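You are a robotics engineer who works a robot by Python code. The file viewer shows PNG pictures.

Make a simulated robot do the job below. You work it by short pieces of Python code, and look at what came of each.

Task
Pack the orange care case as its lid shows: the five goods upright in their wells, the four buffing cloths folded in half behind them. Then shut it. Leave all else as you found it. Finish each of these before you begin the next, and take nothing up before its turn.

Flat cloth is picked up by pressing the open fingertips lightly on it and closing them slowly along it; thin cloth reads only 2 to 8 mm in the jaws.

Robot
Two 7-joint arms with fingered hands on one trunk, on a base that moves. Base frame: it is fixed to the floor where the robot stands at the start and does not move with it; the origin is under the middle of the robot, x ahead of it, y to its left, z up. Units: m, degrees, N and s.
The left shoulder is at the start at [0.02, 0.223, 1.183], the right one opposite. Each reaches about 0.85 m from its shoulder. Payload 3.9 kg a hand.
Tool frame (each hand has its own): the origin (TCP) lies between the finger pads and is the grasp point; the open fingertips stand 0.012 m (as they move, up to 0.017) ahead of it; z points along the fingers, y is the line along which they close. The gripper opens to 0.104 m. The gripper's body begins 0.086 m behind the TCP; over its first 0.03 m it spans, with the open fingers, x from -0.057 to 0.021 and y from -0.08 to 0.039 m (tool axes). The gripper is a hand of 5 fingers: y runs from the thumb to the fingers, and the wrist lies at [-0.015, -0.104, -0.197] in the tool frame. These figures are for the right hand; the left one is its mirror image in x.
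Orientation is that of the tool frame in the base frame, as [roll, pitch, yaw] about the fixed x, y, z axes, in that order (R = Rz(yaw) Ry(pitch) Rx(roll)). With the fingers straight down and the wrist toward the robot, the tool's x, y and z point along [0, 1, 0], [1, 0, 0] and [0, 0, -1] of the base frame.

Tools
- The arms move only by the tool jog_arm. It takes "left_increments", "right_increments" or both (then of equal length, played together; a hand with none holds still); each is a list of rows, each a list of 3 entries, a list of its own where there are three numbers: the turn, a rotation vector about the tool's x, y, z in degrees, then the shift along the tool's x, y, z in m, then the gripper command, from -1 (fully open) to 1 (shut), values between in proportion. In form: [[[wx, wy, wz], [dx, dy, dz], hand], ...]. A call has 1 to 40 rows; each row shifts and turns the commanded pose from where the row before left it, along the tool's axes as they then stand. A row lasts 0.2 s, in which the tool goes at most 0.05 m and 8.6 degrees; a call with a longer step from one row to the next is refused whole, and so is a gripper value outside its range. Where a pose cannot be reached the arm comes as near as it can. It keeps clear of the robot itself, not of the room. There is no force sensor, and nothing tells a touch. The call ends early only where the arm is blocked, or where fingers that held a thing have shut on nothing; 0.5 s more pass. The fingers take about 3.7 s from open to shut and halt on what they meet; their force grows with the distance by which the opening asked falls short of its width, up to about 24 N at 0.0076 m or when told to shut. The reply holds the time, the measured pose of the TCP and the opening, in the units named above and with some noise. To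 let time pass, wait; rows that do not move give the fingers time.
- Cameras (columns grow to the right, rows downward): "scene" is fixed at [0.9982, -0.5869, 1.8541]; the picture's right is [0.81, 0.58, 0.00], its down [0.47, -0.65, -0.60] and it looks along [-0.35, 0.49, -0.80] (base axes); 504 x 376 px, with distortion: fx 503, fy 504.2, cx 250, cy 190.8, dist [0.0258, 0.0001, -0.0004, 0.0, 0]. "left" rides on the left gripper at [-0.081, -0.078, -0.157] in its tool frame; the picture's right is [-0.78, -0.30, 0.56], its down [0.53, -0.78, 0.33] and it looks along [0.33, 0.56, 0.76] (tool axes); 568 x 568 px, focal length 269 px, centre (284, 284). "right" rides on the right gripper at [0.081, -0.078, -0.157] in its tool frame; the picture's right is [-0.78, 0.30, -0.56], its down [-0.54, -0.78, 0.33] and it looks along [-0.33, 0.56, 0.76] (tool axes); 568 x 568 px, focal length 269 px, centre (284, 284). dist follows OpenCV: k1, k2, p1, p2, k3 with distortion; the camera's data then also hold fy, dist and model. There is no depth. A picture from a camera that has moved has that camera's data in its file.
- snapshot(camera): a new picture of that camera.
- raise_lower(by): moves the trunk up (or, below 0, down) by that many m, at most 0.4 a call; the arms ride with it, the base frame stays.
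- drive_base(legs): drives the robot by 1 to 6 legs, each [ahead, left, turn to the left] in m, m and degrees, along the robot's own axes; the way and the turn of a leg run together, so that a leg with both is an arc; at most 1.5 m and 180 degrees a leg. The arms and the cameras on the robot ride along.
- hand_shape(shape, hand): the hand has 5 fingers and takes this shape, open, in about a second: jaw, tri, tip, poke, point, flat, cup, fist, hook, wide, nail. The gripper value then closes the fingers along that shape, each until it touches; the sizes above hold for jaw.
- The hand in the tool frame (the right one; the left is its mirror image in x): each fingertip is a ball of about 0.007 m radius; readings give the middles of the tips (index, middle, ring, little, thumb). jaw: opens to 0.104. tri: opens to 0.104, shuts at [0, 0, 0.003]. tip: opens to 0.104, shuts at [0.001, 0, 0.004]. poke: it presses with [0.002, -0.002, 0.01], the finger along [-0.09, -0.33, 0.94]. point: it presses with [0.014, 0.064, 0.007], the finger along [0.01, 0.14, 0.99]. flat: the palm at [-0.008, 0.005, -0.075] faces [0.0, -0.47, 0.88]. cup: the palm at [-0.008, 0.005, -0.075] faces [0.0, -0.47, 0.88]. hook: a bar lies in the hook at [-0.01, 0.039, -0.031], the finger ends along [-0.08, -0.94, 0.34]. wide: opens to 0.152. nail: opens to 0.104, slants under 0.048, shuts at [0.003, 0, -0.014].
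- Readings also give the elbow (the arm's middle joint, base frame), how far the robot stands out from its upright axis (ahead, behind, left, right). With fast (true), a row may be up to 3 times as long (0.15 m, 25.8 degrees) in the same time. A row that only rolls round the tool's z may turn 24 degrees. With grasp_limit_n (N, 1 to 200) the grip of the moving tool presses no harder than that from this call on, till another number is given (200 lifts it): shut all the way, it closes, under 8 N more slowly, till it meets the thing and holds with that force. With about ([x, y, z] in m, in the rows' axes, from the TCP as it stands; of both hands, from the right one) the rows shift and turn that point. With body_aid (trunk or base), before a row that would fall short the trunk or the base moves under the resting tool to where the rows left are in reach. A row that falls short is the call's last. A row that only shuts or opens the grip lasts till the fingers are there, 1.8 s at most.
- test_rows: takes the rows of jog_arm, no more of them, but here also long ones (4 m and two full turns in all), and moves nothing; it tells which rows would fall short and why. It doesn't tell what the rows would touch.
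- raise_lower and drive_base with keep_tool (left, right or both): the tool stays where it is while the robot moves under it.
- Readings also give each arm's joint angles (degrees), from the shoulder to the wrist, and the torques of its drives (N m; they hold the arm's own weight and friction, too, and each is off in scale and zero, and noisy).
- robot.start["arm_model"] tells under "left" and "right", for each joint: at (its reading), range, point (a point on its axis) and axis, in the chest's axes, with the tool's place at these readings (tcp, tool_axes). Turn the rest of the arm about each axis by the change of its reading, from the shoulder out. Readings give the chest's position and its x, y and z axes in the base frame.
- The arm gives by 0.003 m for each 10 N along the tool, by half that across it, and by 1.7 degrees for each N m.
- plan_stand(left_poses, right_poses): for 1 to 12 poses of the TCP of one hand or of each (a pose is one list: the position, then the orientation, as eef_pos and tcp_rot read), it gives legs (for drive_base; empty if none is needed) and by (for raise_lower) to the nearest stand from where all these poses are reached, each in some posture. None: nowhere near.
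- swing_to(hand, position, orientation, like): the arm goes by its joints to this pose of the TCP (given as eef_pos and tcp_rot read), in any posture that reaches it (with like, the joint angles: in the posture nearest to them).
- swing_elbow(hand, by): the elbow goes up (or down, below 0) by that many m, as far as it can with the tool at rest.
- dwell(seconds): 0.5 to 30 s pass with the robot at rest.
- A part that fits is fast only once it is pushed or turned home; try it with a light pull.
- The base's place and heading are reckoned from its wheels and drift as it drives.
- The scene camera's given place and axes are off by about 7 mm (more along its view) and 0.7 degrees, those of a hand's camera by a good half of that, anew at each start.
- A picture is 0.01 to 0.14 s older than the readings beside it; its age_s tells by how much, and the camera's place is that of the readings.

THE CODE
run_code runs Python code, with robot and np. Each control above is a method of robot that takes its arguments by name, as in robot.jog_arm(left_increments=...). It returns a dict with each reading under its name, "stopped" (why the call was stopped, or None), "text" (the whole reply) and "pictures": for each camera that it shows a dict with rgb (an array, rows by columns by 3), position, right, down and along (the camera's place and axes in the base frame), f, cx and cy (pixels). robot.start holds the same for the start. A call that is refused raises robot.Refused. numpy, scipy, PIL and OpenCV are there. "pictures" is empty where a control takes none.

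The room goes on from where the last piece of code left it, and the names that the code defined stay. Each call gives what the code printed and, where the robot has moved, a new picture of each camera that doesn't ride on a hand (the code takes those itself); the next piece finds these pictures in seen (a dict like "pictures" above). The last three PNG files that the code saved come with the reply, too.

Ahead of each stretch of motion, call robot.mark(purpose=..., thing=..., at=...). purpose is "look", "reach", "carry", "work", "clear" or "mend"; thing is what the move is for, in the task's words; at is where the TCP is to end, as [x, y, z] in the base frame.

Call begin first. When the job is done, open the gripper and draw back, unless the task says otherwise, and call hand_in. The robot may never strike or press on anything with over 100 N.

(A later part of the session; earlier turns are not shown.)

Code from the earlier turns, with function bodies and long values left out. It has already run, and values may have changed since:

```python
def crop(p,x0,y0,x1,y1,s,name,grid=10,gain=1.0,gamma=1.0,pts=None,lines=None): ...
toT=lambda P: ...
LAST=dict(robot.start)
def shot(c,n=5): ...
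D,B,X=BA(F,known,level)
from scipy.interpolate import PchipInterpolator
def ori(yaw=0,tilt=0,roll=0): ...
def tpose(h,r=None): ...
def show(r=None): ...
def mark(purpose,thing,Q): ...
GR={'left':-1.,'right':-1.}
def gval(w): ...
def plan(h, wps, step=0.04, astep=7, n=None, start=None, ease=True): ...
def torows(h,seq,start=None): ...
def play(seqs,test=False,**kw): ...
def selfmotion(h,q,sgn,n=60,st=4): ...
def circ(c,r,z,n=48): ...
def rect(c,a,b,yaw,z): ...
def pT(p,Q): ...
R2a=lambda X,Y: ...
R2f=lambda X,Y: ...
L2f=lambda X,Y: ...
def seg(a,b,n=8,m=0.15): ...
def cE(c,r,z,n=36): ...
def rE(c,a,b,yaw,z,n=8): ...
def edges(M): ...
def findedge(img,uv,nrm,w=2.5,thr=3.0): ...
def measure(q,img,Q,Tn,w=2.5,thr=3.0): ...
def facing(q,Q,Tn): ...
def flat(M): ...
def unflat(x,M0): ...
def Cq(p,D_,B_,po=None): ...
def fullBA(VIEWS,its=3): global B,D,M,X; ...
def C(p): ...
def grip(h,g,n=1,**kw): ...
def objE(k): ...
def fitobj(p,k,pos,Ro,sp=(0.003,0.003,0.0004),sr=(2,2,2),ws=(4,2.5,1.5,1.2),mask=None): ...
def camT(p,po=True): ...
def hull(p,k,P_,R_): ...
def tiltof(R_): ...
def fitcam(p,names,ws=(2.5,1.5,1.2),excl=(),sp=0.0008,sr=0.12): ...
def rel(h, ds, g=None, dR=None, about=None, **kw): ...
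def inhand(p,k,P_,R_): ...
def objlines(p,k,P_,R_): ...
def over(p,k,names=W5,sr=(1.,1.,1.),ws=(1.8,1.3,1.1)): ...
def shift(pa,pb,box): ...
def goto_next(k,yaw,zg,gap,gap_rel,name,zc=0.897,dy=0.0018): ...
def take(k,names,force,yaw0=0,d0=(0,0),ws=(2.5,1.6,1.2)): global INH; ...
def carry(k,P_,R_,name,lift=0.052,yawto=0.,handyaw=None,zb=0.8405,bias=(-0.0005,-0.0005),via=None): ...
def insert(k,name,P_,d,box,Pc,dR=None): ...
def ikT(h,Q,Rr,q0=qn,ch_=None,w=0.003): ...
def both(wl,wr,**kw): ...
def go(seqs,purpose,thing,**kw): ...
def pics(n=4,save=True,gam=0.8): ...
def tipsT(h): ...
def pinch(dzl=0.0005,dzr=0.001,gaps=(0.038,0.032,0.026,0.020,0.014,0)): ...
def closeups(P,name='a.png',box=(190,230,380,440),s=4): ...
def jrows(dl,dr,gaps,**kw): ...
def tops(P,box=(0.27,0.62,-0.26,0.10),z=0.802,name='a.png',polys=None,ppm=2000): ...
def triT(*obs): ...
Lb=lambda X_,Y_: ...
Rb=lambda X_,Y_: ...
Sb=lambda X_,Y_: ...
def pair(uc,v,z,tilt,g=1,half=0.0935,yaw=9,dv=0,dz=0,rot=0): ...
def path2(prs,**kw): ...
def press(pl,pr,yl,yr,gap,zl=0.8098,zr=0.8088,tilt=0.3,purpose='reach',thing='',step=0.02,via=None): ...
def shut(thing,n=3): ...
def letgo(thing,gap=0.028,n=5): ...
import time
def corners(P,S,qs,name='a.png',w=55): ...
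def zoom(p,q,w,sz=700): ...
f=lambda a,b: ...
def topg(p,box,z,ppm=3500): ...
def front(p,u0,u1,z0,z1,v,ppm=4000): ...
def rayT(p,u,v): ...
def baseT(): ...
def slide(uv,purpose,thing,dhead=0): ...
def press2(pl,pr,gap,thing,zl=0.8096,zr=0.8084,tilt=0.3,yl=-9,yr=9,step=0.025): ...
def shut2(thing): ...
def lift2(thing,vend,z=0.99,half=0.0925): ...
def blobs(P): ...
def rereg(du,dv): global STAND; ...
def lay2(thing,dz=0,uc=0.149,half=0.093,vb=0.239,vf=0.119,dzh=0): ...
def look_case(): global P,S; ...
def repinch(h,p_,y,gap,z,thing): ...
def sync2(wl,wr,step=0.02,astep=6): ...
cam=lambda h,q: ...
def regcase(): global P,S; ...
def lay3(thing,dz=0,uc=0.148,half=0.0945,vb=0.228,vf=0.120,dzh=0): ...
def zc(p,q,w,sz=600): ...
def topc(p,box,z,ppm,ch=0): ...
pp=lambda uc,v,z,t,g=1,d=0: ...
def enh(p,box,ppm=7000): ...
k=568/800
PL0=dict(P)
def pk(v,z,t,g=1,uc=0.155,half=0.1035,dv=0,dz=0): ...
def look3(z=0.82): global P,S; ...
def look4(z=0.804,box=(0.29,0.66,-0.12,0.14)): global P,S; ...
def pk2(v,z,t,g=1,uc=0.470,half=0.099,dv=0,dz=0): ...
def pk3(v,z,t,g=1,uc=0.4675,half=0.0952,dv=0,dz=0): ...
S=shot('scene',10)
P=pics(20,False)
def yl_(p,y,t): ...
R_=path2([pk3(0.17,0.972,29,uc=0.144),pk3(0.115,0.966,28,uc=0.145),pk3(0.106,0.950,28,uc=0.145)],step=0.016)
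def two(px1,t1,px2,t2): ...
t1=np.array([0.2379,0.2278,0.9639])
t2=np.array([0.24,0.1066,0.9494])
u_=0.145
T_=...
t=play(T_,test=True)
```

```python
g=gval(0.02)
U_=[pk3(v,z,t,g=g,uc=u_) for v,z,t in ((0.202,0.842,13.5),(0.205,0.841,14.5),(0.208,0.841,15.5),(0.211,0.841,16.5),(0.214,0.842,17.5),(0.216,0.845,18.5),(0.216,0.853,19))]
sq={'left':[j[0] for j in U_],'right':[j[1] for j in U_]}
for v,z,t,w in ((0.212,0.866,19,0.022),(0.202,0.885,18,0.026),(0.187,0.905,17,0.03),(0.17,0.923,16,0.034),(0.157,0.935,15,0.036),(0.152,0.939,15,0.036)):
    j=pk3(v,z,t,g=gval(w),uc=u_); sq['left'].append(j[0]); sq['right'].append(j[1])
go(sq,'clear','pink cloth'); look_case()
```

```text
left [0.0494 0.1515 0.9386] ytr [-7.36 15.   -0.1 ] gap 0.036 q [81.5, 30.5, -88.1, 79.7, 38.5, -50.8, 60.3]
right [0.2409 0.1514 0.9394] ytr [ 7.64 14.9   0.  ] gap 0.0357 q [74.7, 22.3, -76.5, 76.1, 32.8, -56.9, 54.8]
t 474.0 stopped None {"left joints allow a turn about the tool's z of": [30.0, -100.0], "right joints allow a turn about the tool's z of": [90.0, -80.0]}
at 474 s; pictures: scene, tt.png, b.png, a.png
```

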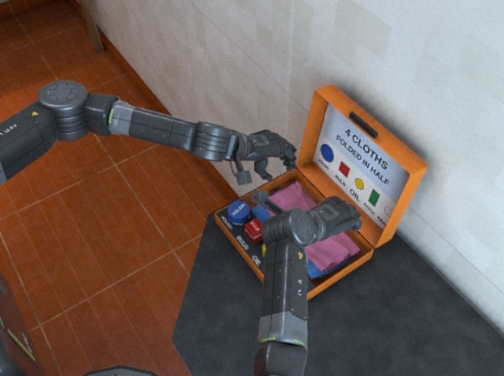

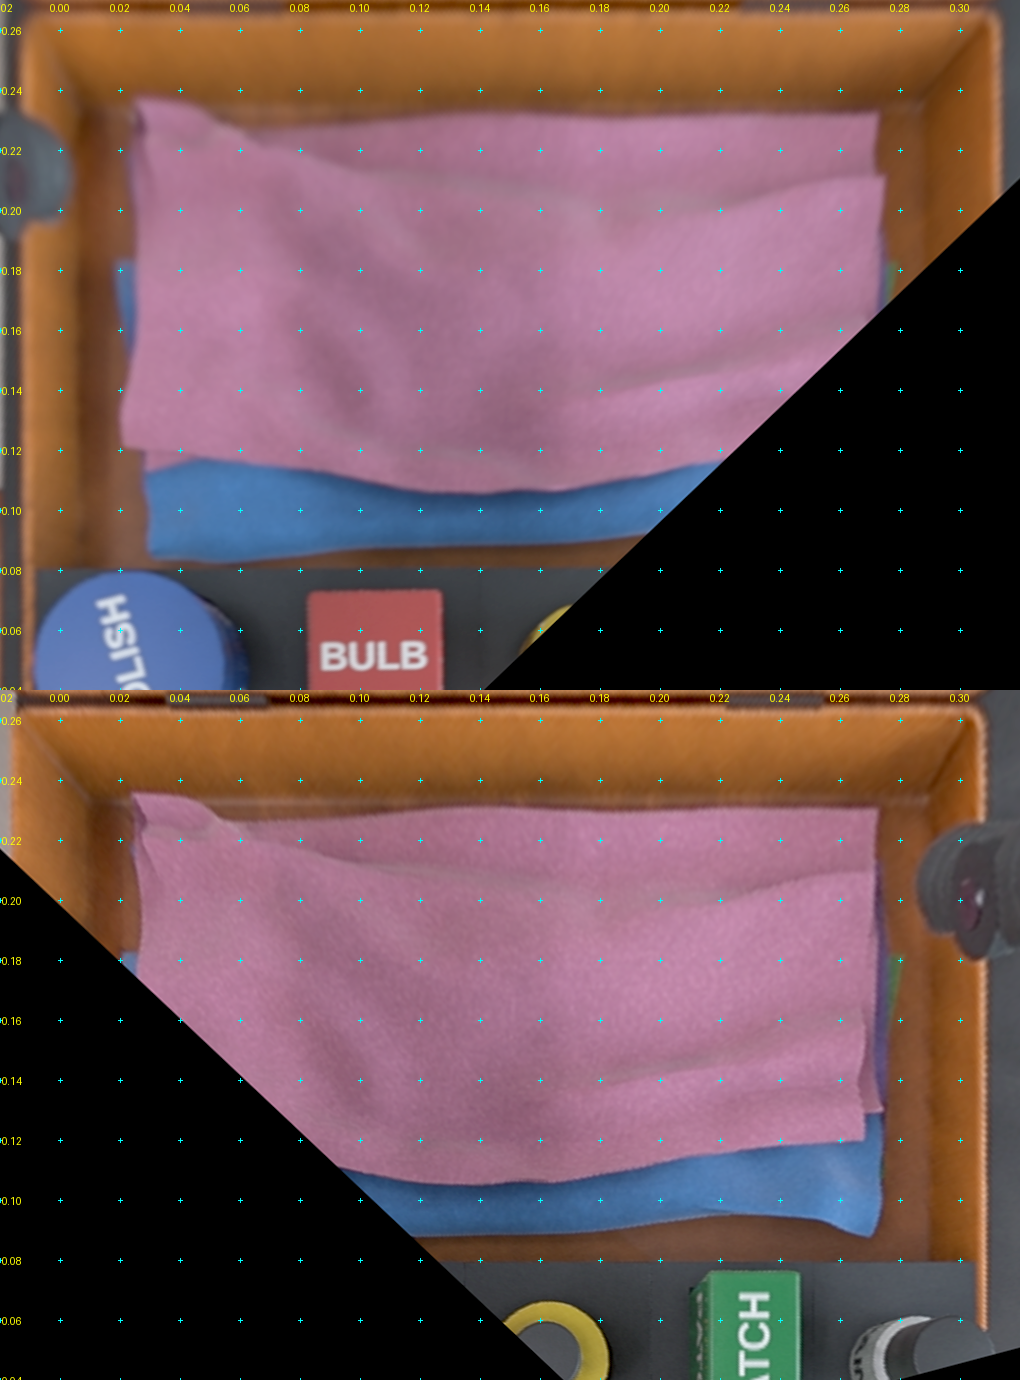

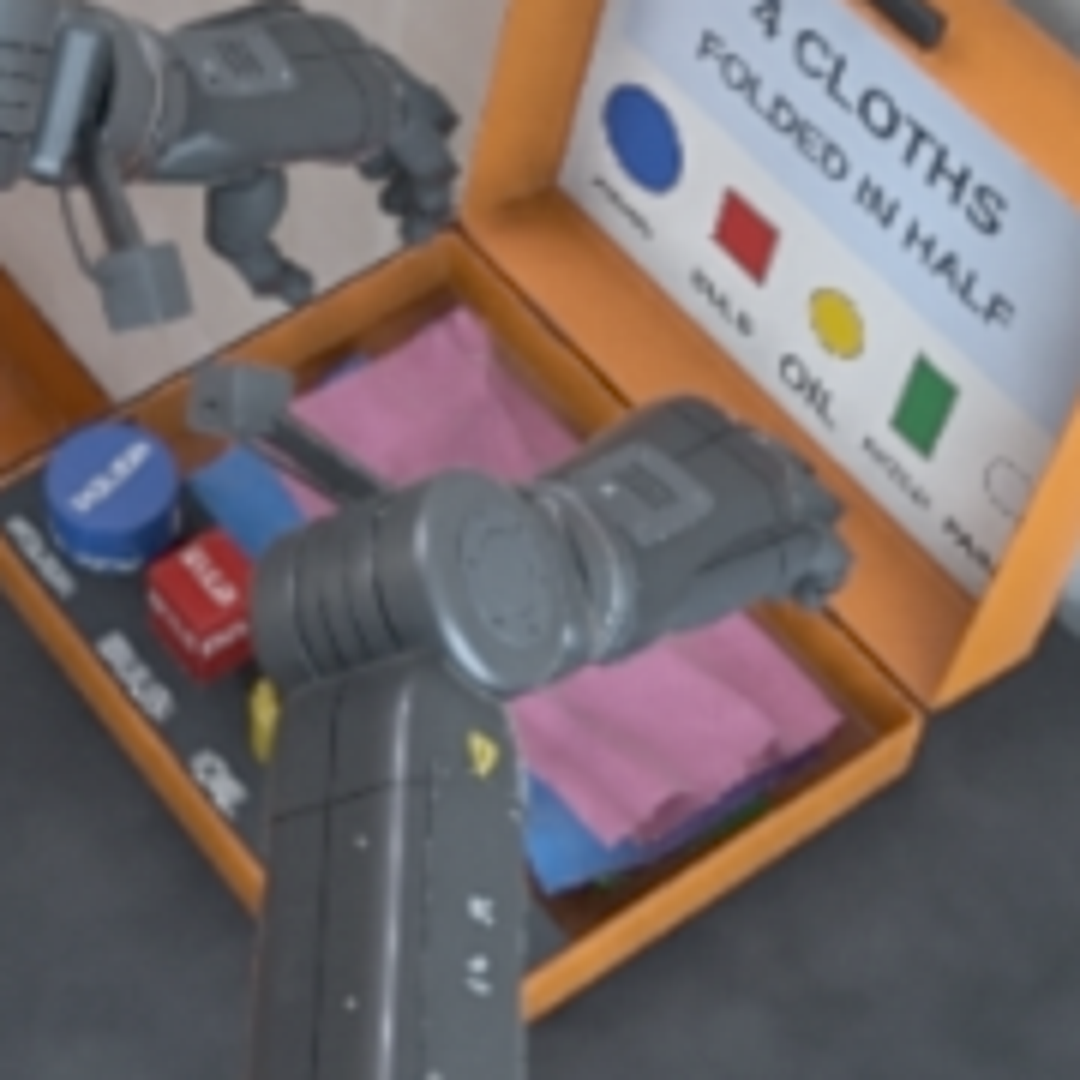

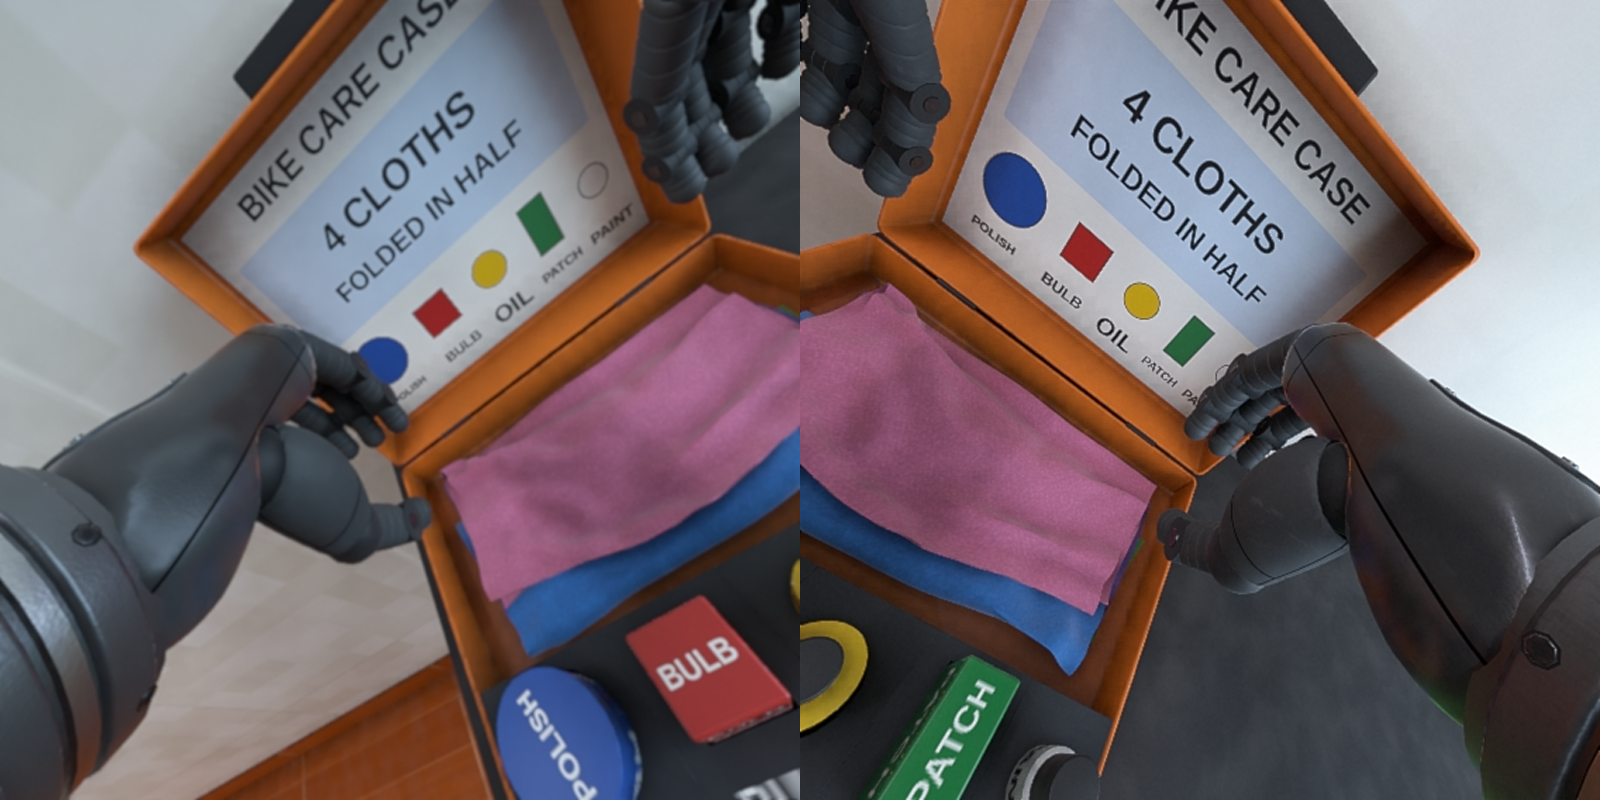

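```python
PLk=dict(P)
tab={'TL':((303,190),(217.5,149.5)),'TR':((360,139.5),(275.5,200)),'BR':((366,150),(269,209)),'BL':((309.5,198),(210.5,159.5))}
for n,(a,b) in tab.items(): print(n,triT((PL0['left'],a[0]-.5,a[1]-.5),(PL0['right'],b[0]-.5,b[1]-.5)))
S=shot('scene',30); crop(S,335,100,395,150,18,'b.png',grid=5,gamma=0.7)
P=pics(20,False)
crop(P['left'],250,290,350,380,9,'l.png',grid=10,gamma=0.7); crop(P['right'],230,280,330,370,9,'r.png',grid=10,gamma=0.7)
print({n:toT(X[n]).round(4) for n in X if n.startswith(('lid','case','hinge'))})
```

```text
TL (array([0.1077, 0.2962, 1.0948]), [array([0.2, 0.2]), array([ 0.2, -0.2])])
TR (array([0.1864, 0.2908, 1.0966]), [array([0.4, 0.5]), array([ 0.4, -0.5])])
BR (array([0.1872, 0.2937, 1.0827]), [array([0.3, 0.4]), array([ 0.2, -0.4])])
BL (array([0.1079, 0.2912, 1.0836]), [array([0.4, 0.5]), array([ 0.4, -0.6])])
{'caseFL': array([-0.0006, -0.    ,  0.8367]), 'caseFR': array([0.2928, 0.0003, 0.8355]), 'lidTL': array([0.0003, 0.2844, 1.0801]), 'lidTR': array([0.2925, 0.2842, 1.0813]), 'lidTLb': array([0.0011, 0.3352, 1.0747]), 'lid_y': array([0.1642, 0.3062, 0.8994]), 'lid_r': array([0.1097, 0.306 , 0.8998]), 'lid_g': array([0.214 , 0.3062, 0.8996]), 'caseBR': array([0.2941, 0.2452, 0.835 ]), 'caseBL': array([-0.0001,  0.2465,  0.8357])}
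at 474 s; pictures: b.png, l.png, r.png
```

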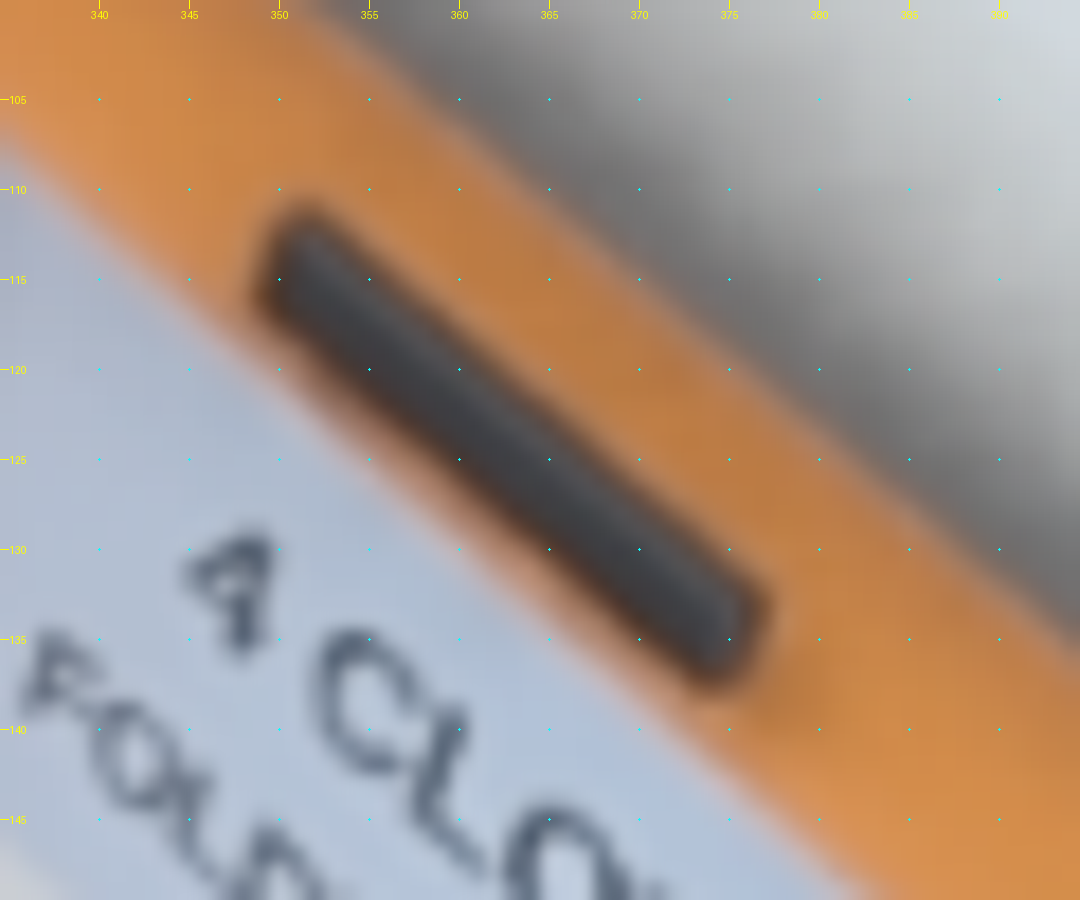

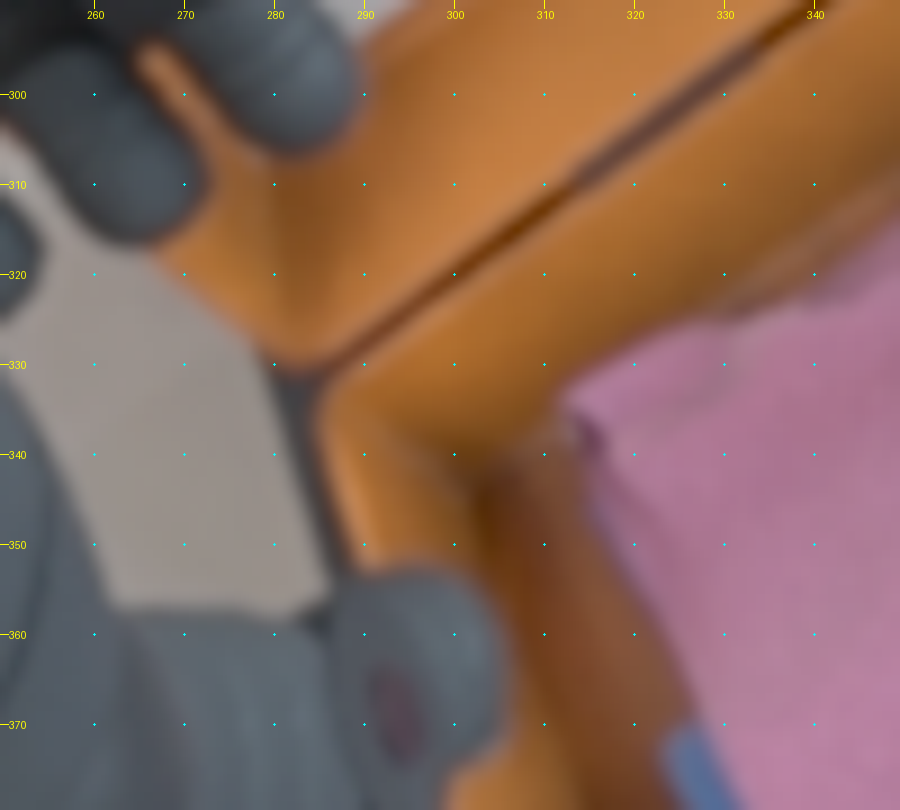

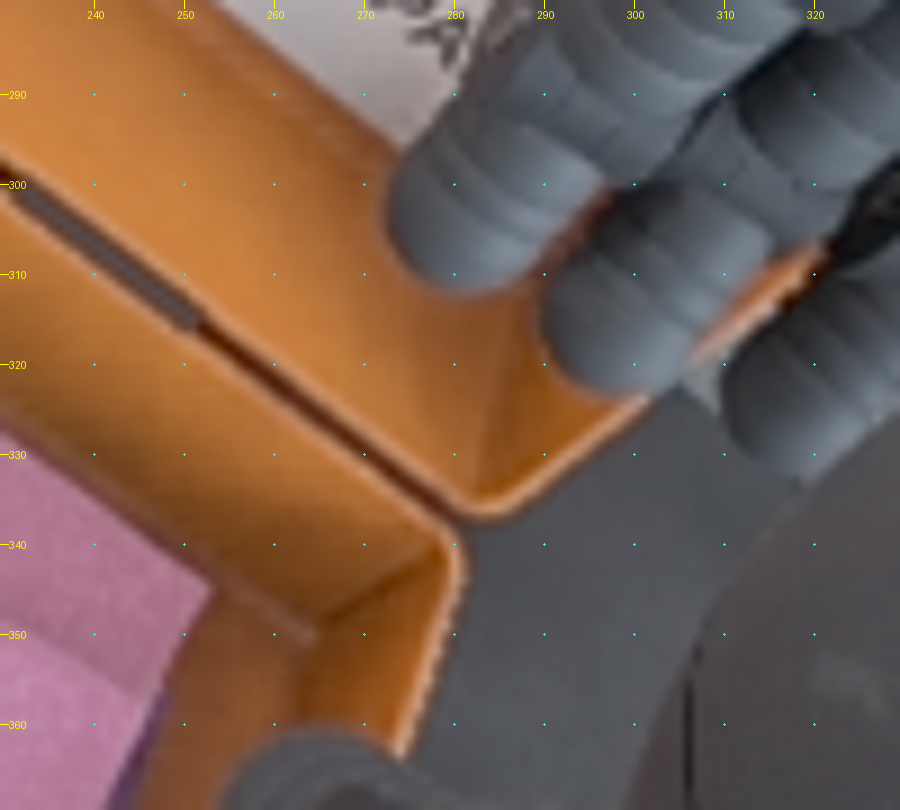

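```python
print(tpose('left')); print(tpose('right'))
print({k:np.round(toT(v),4) for k,v in X.items()})
```

```text
(array([0.0494, 0.1515, 0.9386]), array([[-0.9918,  0.1232,  0.0348],
       [ 0.1281,  0.958 ,  0.2565],
       [-0.0017,  0.2588, -0.9659]]))
(array([0.2409, 0.1514, 0.9394]), array([[-0.9911, -0.1285, -0.0342],
       [-0.133 ,  0.9578,  0.2548],
       [ 0.    ,  0.2571, -0.9664]]))
{'bw_fp': array([0.0898, 0.0274, 0.8358]), 'bw_bp': array([0.0895, 0.0623, 0.8358]), 'bw_bo': array([0.1241, 0.0624, 0.8357]), 'bw_fo': array([0.1241, 0.0273, 0.8357]), 'pw_fo': array([0.2059, 0.0211, 0.8361]), 'pw_bo': array([0.2058, 0.068 , 0.8362]), 'pw_bp': array([0.2307, 0.068 , 0.8359]), 'pw_fp': array([0.2305, 0.021 , 0.8358]), 'polw': array([0.038 , 0.0441, 0.8359]), 'oilw': array([0.1646, 0.0443, 0.836 ]), 'paintw': array([0.268 , 0.0443, 0.8361]), 'caseFL': array([-0.0006, -0.    ,  0.8367]), 'caseFR': array([0.2928, 0.0003, 0.8355]), 'bulb1b': array([ 0.1214, -0.0457,  0.8572]), 'bulb2b': array([ 0.1547, -0.0383,  0.8572]), 'bulb3b': array([ 0.162 , -0.0719,  0.8573]), 'bulb4b': array([ 0.1291, -0.0786,  0.8572]), 'patch1': array([ 0.1932, -0.0474,  0.8565]), 'patch2': array([ 0.2165, -0.0495,  0.8562]), 'patch3': array([ 0.2132, -0.0941,  0.8564]), 'patch4': array([ 0.189 , -0.0927,  0.8566]), 'pol': array([ 0.2292, -0.1451,  0.8452]), 'oil': array([ 0.0852, -0.0556,  0.8598]), 'paint': array([ 0.1622, -0.1363,  0.86  ]), 'tabcorner': array([-0.0272, -0.0072,  0.8007]), 'tabcorner2': array([ 0.2011, -0.2376,  0.8013]), 'lidTL': array([0.0003, 0.2844, 1.0801]), 'lidTR': array([0.2925, 0.2842, 1.0813]), 'lidTLb': array([0.0011, 0.3352, 1.0747]), 'lid_y': array([0.1642, 0.3062, 0.8994]), 'lid_r': array([0.1097, 0.306 , 0.8998]), 'lid_g': array([0.214 , 0.3062, 0.8996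]), 'caseBR': array([0.2941, 0.2452, 0.835 ]), 'caseBL': array([-0.0001,  0.2465,  0.8357]), 'purpBR': array([0.5665, 0.3129, 0.802 ]), 'pinkBL': array([0.6002, 0.3193, 0.8018]), 'foamL': array([0.0014, 0.0768, 0.8347]), 'foamR': array([0.2922, 0.077 , 0.8346]), 'pinkBR': array([0.845 , 0.306 , 0.8019]), 'tabBR': array([0.8481, 0.3352, 0.8017]), 'purpFL': array([0.3139, 0.06  , 0.802 ]), 'greenBL': array([0.3205, 0.0383, 0.802 ]), 'purpBL': array([0.3164, 0.3139, 0.8018]), 'greenFR': array([ 0.559 , -0.2234,  0.802 ]), 'blueFL': array([ 0.5931, -0.2204,  0.8018]), 'blueFR': array([ 0.8452, -0.2189,  0.802 ]), 'greenBR': array([0.5705, 0.0282, 0.802 ]), 'purpFR': array([0.5633, 0.0611, 0.802 ]), 'pinkFL': array([0.5849, 0.0652, 0.8018]), 'blueBL': array([0.5944, 0.0331, 0.8021]), 'greenFL': array([ 0.3091, -0.2142,  0.802 ])}
at 474 s; pictures: none, as the robot has not moved
```

```python
P=pics(4)
S=shot('scene',6)
crop(S,0,0,504,376,2,'scene.png',grid=50,gamma=0.9)
print(LAST.keys())
print(np.array(LAST['left_fingertips']))
```

```text
dict_keys(['stopped', 'text', 't', 'left_eef_pos', 'left_tcp_rot', 'left_finger_gap', 'left_shape', 'left_fingertips', 'left_joint angles', 'left_joint torques', 'left_elbow', 'right_eef_pos', 'right_tcp_rot', 'right_finger_gap', 'right_shape', 'right_fingertips', 'right_joint angles', 'right_joint torques', 'right_elbow', "left joints allow a turn about the tool's z of", "right joints allow a turn about the tool's z of", 'trunk travel left (down, up)', 'robot x, y, heading', 'stands out', 'chest position', 'chest axes', 'pictures'])
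[[-0.0056  0.0254  0.0043]
 [ 0.0109  0.0249  0.0039]
 [ 0.0286  0.0246  0.0017]
 [ 0.043   0.0282 -0.0129]
 [ 0.0002 -0.0269  0.0031]]
at 474 s; pictures: left.png, right.png, scene.png
```

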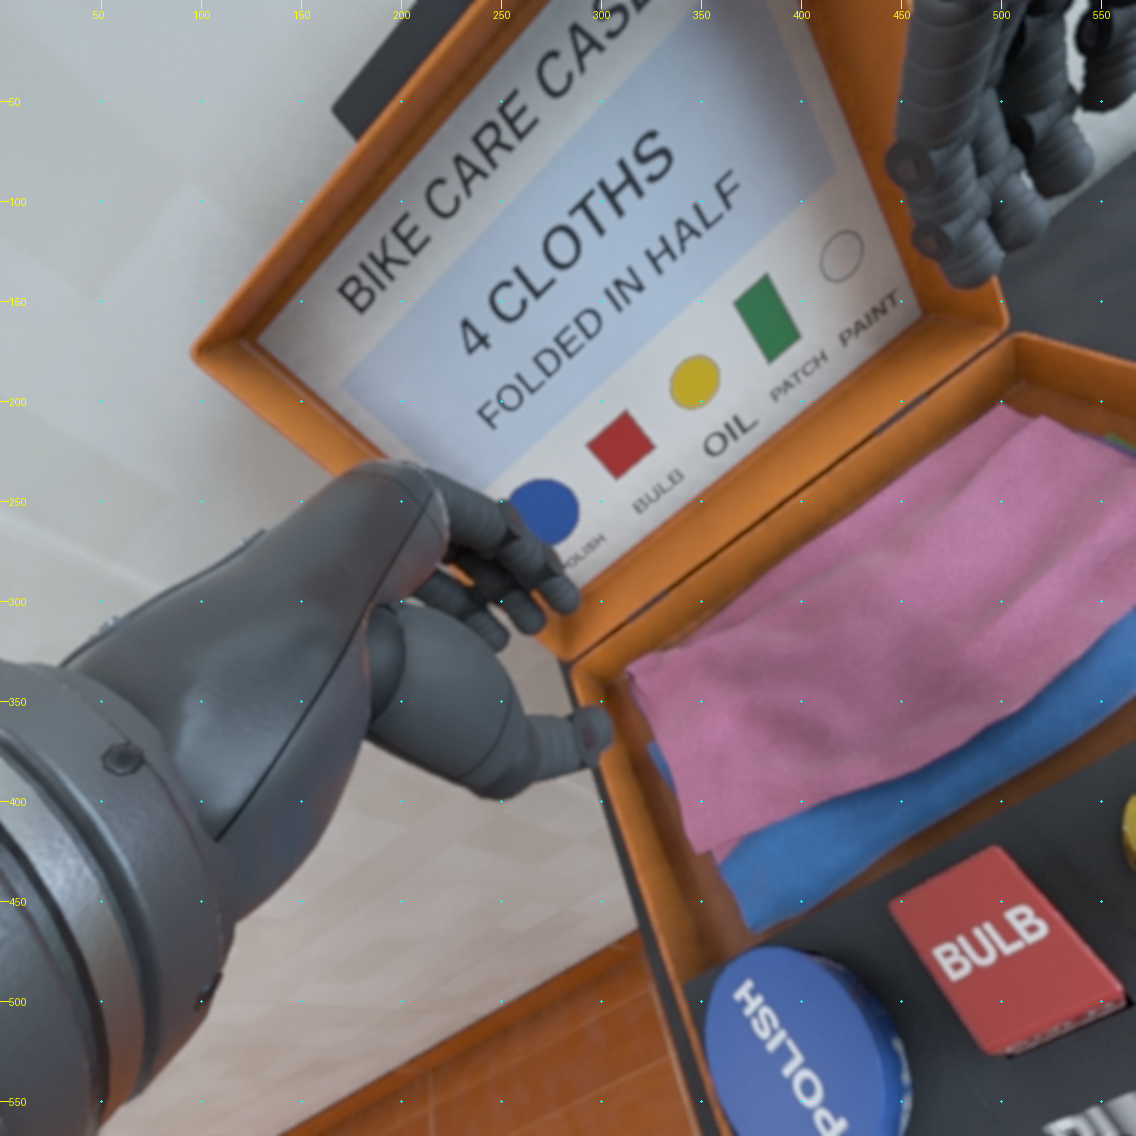

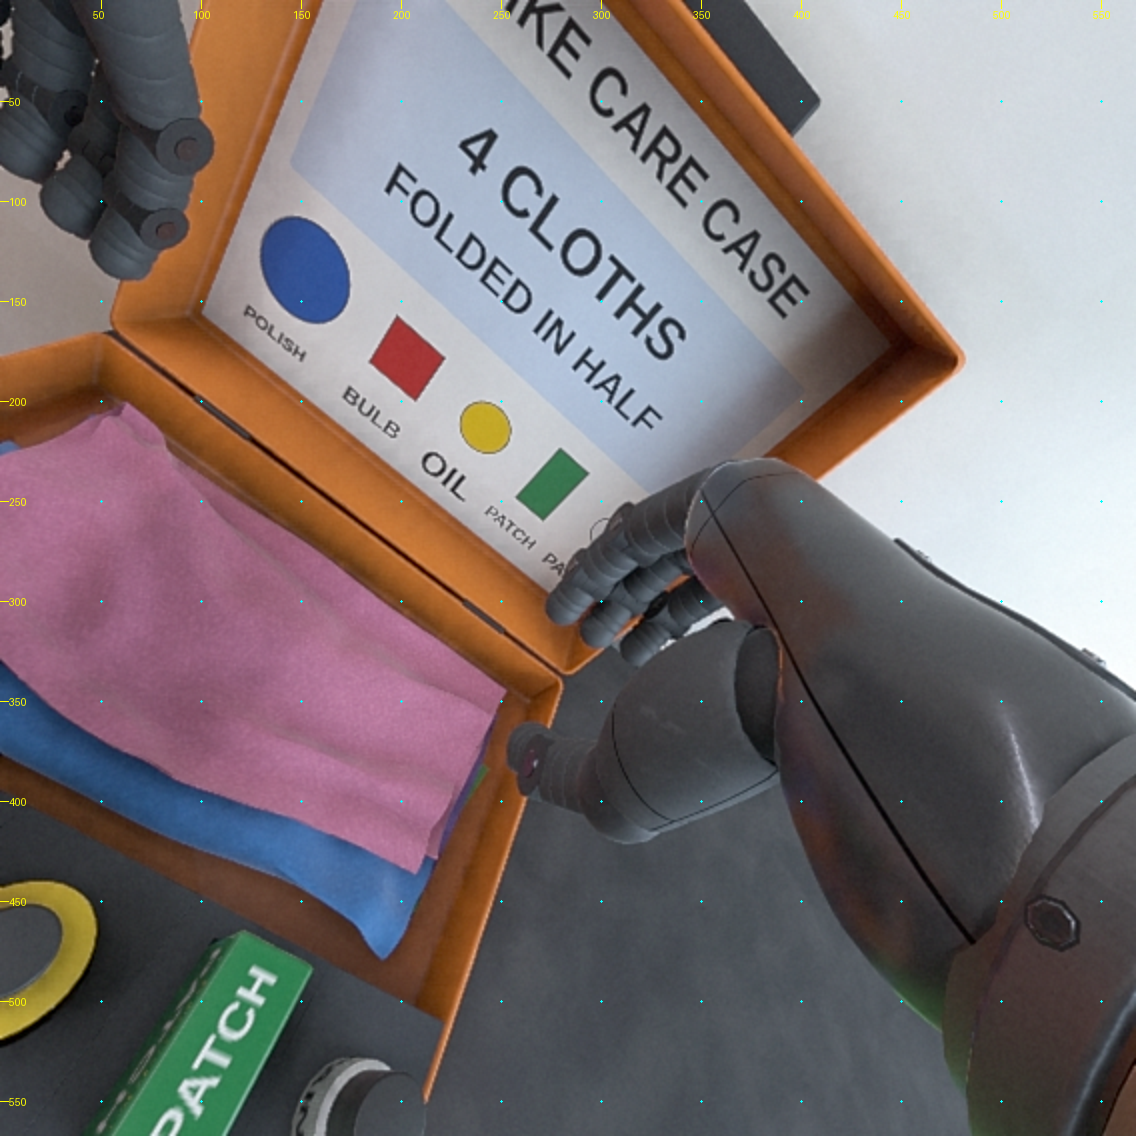

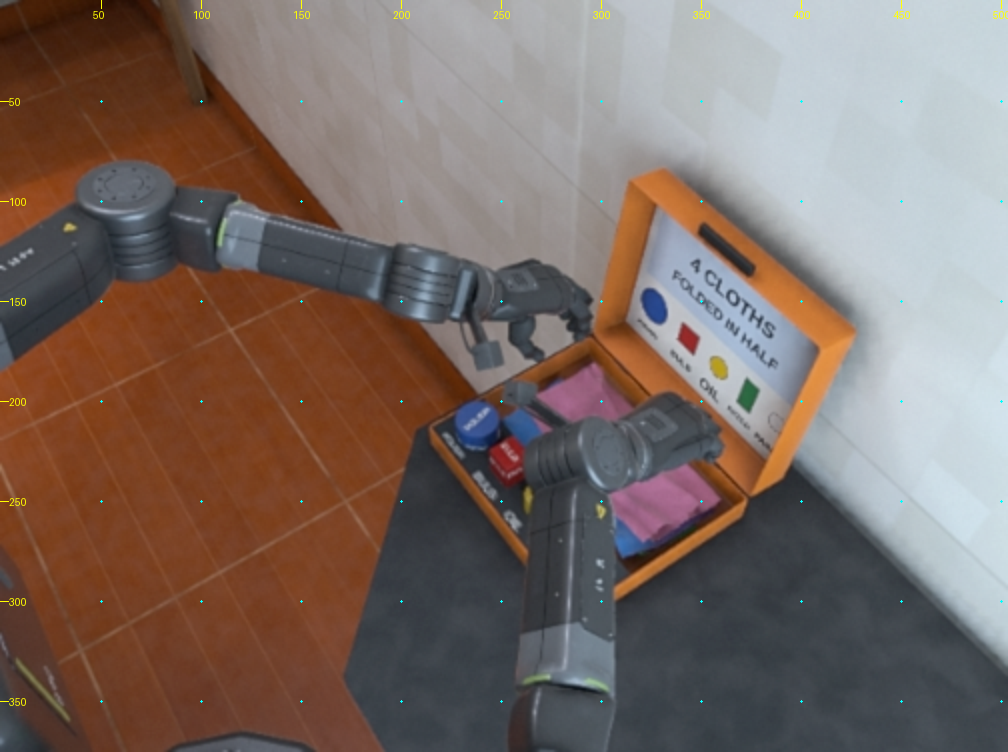

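```python
pl,Rl=tpose('left')
def on_plane(p,px,py,x0):
    o,d=rayT(p,px,py)
    ol=Rl.T@(o-pl); dl=Rl.T@d
    t=(x0-ol[0])/dl[0]
    return ol+t*dl
for nm,(x,y),x0 in [('tip',(61,124),-0.0056),('DIP',(83,115),-0.014),('PIP',(93.5,73),-0.015),('DIPback',(94,114),-0.007),('PIPback',(105,73),-0.007),('prox',(93,30),-0.007),('prox2',(87,2),-0.007)]:
    print(nm,np.round(on_plane(P['right'],x,y,x0),4))
H=np.array([0.248,0.836])
def lidpt(th,r,n,u=0.157):
    t=np.radians(th); er=np.array([-np.cos(t),np.sin(t)]); en=np.array([np.sin(t),np.cos(t)])
    q=H+r*er+n*en; return np.array([u,q[0],q[1]])
print(lidpt(98.5,0.2476,0),lidpt(98.5,0.264,0.007),lidpt(98.5,0.25,0.052))
for c in ['left','right']:
    L=[]
    for n in (0.007,):
        L.append([pT(P[c],lidpt(98.5,r,n,u)) for r,u in [(0.248,0.108),(0.264,0.108),(0.264,0.187),(0.248,0.187)]])
    L.append([pT(P[c],lidpt(98.5,r,0,u)) for r,u in [(0.0,0.0),(0.2476,0.0),(0.2476,0.2925),(0,0.2925)]])
    if c=='left': crop(P[c],80,0,300,200,5,'l2.png',grid=20,lines=[[tuple(np.ravel(q)) for q in l] for l in L])
    else: crop(P[c],290,0,510,200,5,'r2.png',grid=20,lines=[[tuple(np.ravel(q)) for q in l] for l in L])
L=[[pT(S,lidpt(98.5,r,n,u)) for r,n,u in [(0.264,0.007,0.108),(0.264,0.014,0.108),(0.264,0.014,0.187),(0.264,0.007,0.187),(0.264,0.007,0.108),(0.248,0.007,0.108),(0.248,0.007,0.187),(0.264,0.007,0.187)]],
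   [pT(S,lidpt(98.5,0.2476,n,u)) for n,u in [(0,0),(0.052,0),(0.052,0.2925),(0,0.2925),(0,0)]]]
crop(S,300,75,440,185,8,'s2.png',grid=20,lines=[[tuple(np.ravel(q)) for q in l] for l in L])
```

```text
tip [-0.0056  0.0277  0.0041]
DIP [-0.014   0.0352 -0.0076]
PIP [-0.015   0.042  -0.0322]
DIPback [-0.007   0.0479  0.0014]
PIPback [-0.007   0.0559 -0.0238]
prox [-0.007   0.0494 -0.0464]
prox2 [-0.007   0.047  -0.0581]
[0.157  0.2846 1.0809] [0.157  0.2939 1.0961] [0.157  0.3364 1.0756]
at 474 s; pictures: l2.png, r2.png, s2.png
```

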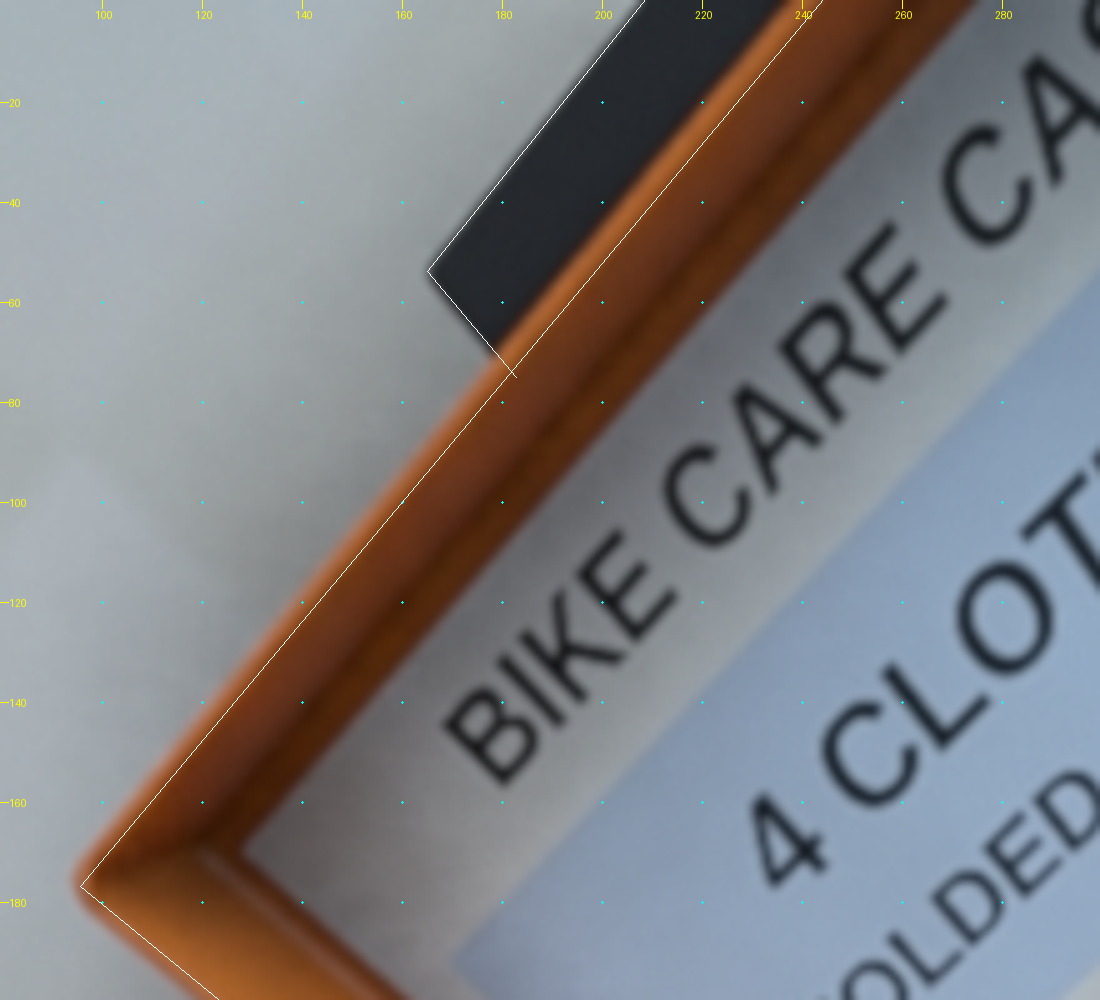

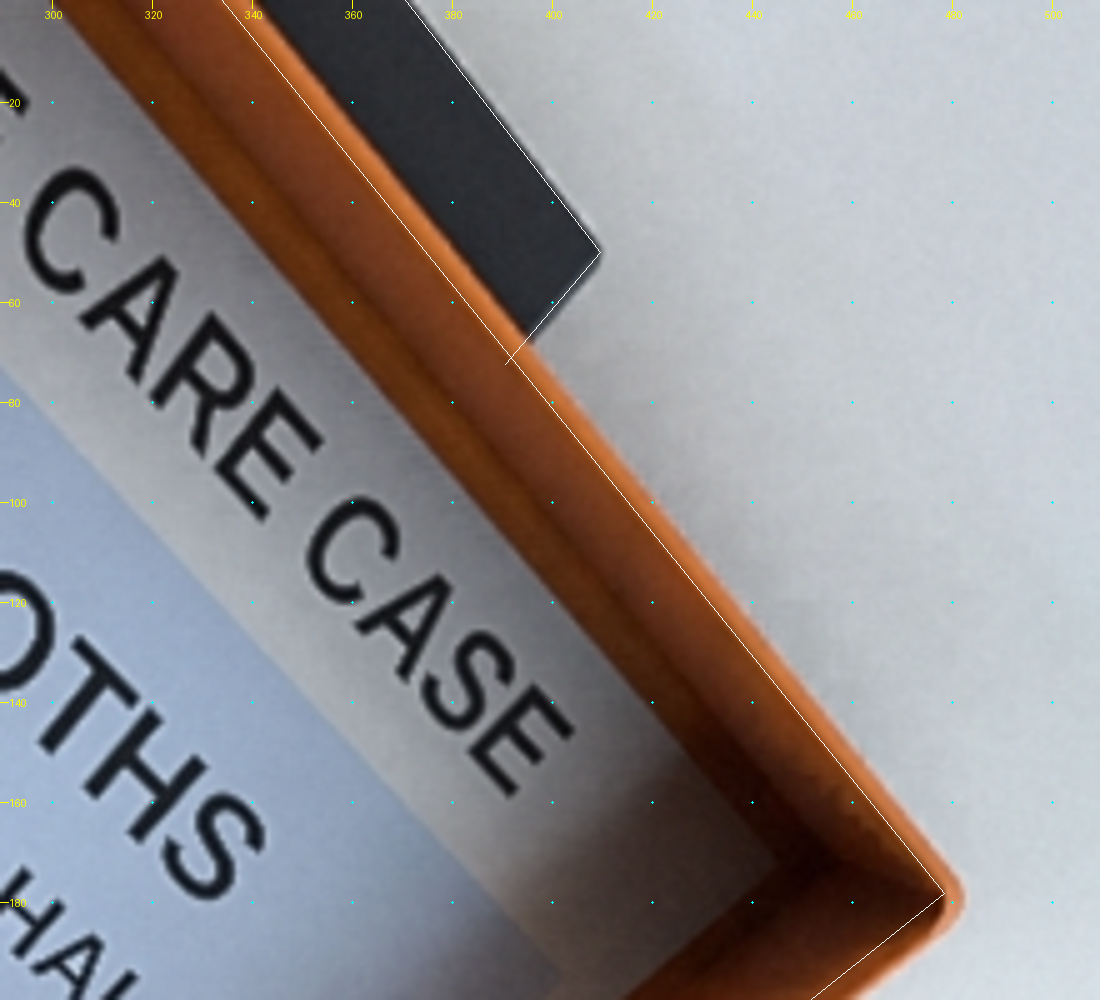

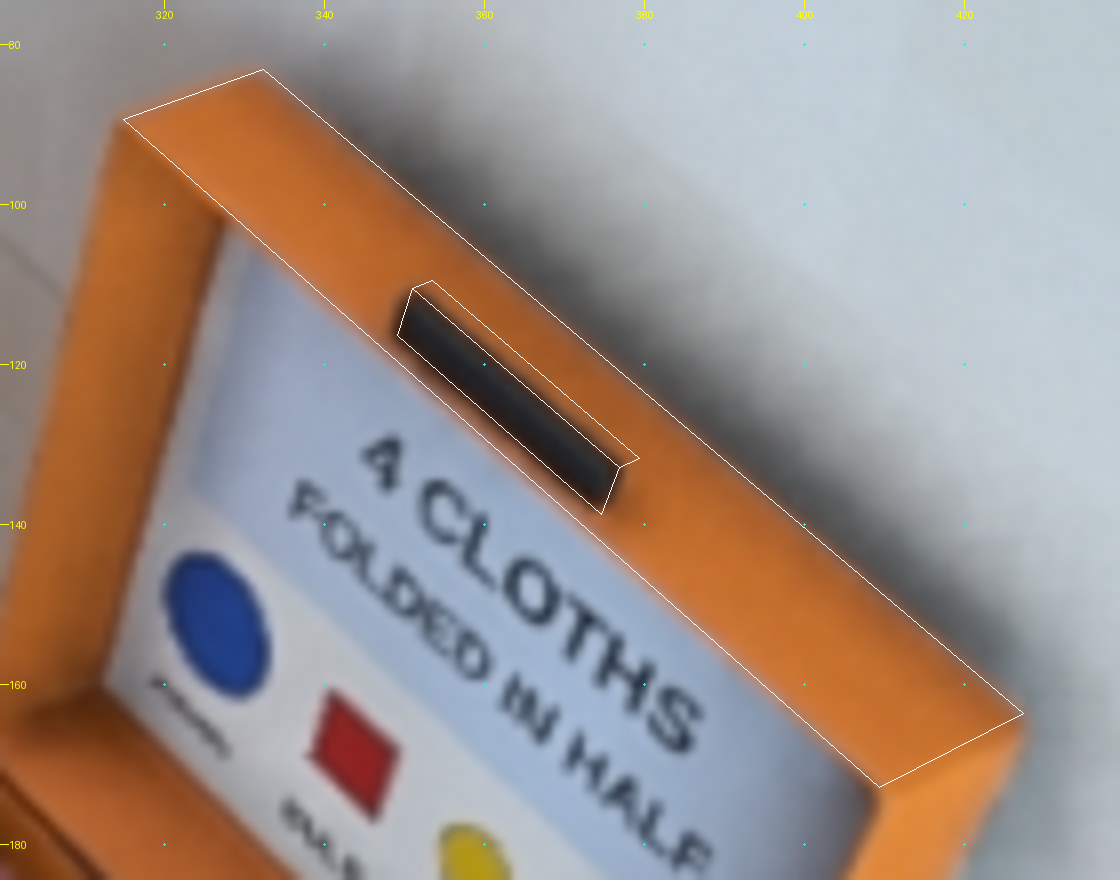

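```python
TH=[98.5,80,60,40,20,10]; TI=[10,18,30,45,59,64]
tiltf=PchipInterpolator(TH[::-1],TI[::-1])
def lidpose(th,r=0.259,n=0.0165,u=0.157,tilt=None):
    Rm=ori(0,float(tiltf(th)) if tilt is None else tilt)
    return lidpt(th,r,n,u)-Rm@np.array([0,0.0095,0.0041]),Rm
p0,R0=lidpose(98.5); print(p0)
g=gval(0.028)
wl=[(np.array([0.085,0.178,1.04]),ori(-5,14),g),(np.array([0.14,0.243,1.124]),ori(-1,11),g),(p0+[0,-0.001,0.026],R0,g),(p0,R0,g)]
wr=[(np.array([0.31,0.03,0.95]),ori(18,25),GR['right']),(np.array([0.37,-0.10,0.93]),ori(30,35),GR['right'])]
sl=plan('left',wl[:3],step=0.035); sl=sl+plan('left',[wl[3]],step=0.012,start=(sl[-1][0],sl[-1][1]),n=3)
sl=[(a,b,g if i>3 else c) for i,(a,b,c) in enumerate(sl)]
sr=plan('right',wr,step=0.04)
print(len(sl),len(sr))
for i in range(len(sl)):
    a=sl[i]; b=sr[min(i,len(sr)-1)]
    tip=a[0]+a[1]@np.array([0,0.021,0.004]); kn=a[0]+a[1]@np.array([0,0.052,-0.028])
    print(i,np.round(a[0],3),'tip',np.round(tip[1:],3),'knuckle',np.round(kn[1:],3),'camdist',round(np.linalg.norm(cam('left',a)-cam('right',b)),3),np.round(b[0],3))
print(play({'left':sl,'right':sr},test=True))
sw=[(*lidpose(t),1.0) for t in np.linspace(98.5,10,16)[1:]]
print(play({'left':sl+sw,'right':sr},test=True))
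```

```text
[0.157  0.2925 1.0921]
14 10
0 [0.054 0.153 0.955] tip [0.175 0.956] knuckle [0.196 0.995] camdist 0.075 [0.25  0.136 0.942]
1 [0.062 0.159 0.983] tip [0.18  0.984] knuckle [0.202 1.023] camdist 0.115 [0.267 0.108 0.946]
2 [0.072 0.167 1.01 ] tip [0.188 1.011] knuckle [0.21 1.05] camdist 0.164 [0.284 0.079 0.949]
3 [0.082 0.176 1.034] tip [0.197 1.036] knuckle [0.219 1.074] camdist 0.216 [0.299 0.05  0.95 ]
4 [0.094 0.186 1.059] tip [0.208 1.06 ] knuckle [0.23  1.099] camdist 0.271 [0.314 0.021 0.95 ]
5 [0.108 0.2   1.087] tip [0.222 1.087] knuckle [0.245 1.125] camdist 0.332 [ 0.329 -0.008  0.948]
6 [0.123 0.217 1.11 ] tip [0.238 1.11 ] knuckle [0.262 1.148] camdist 0.394 [ 0.343 -0.037  0.944]
7 [0.136 0.236 1.123] tip [0.258 1.123] knuckle [0.282 1.161] camdist 0.454 [ 0.356 -0.067  0.938]
8 [0.147 0.259 1.124] tip [0.281 1.124] knuckle [0.305 1.161] camdist 0.502 [ 0.366 -0.089  0.933]
9 [0.154 0.281 1.121] tip [0.302 1.121] knuckle [0.327 1.158] camdist 0.533 [ 0.37 -0.1   0.93]
10 [0.157 0.292 1.118] tip [0.313 1.118] knuckle [0.338 1.155] camdist 0.541 [ 0.37 -0.1   0.93]
11 [0.157 0.292 1.111] tip [0.313 1.11 ] knuckle [0.338 1.147] camdist 0.537 [ 0.37 -0.1   0.93]
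12 [0.157 0.292 1.097] tip [0.314 1.097] knuckle [0.339 1.133] camdist 0.532 [ 0.37 -0.1   0.93]
13 [0.157 0.293 1.092] tip [0.314 1.092] knuckle [0.339 1.129] camdist 0.53 [ 0.37 -0.1   0.93]
left hand would fall short: row 9, 10, 11 (row 9: the arm is stretched; short by 0.023 m and 1.0 degrees; no clear posture reaches the last pose from here; it does with the base 0.2 m ahead and 0.0 to the left; with body_aid the robot looks for a place from which the rows are in reach)
left fingertips at the last pose, as now bent (base frame): [[0.752, 0.163, 1.092], [0.736, 0.169, 1.092], [0.72, 0.174, 1.095], [0.706, 0.18, 1.108], [0.73, 0.117, 1.084]]
right fingertips at the last pose, as now bent (base frame): [[0.796, -0.279, 0.941], [0.812, -0.276, 0.941], [0.829, -0.274, 0.945], [0.845, -0.277, 0.955], [0.809, -0.319, 0.913]]
left hand would fall short: row 9, 10, 11 (row 9: the arm is stretched; short by 0.023 m and 1.0 degrees; another posture of the arm reaches the last pose; with body_aid the robot looks for a place from which the rows are in reach)
left fingertips at the last pose, as now bent (base frame): [[0.646, -0.134, 0.911], [0.63, -0.129, 0.911], [0.613, -0.125, 0.913], [0.595, -0.13, 0.921], [0.632, -0.154, 0.866]]
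right fingertips at the last pose, as now bent (base frame): [[0.796, -0.279, 0.941], [0.812, -0.276, 0.941], [0.829, -0.274, 0.945], [0.845, -0.277, 0.955], [0.809, -0.319, 0.913]]
at 474 s; pictures: scene
```

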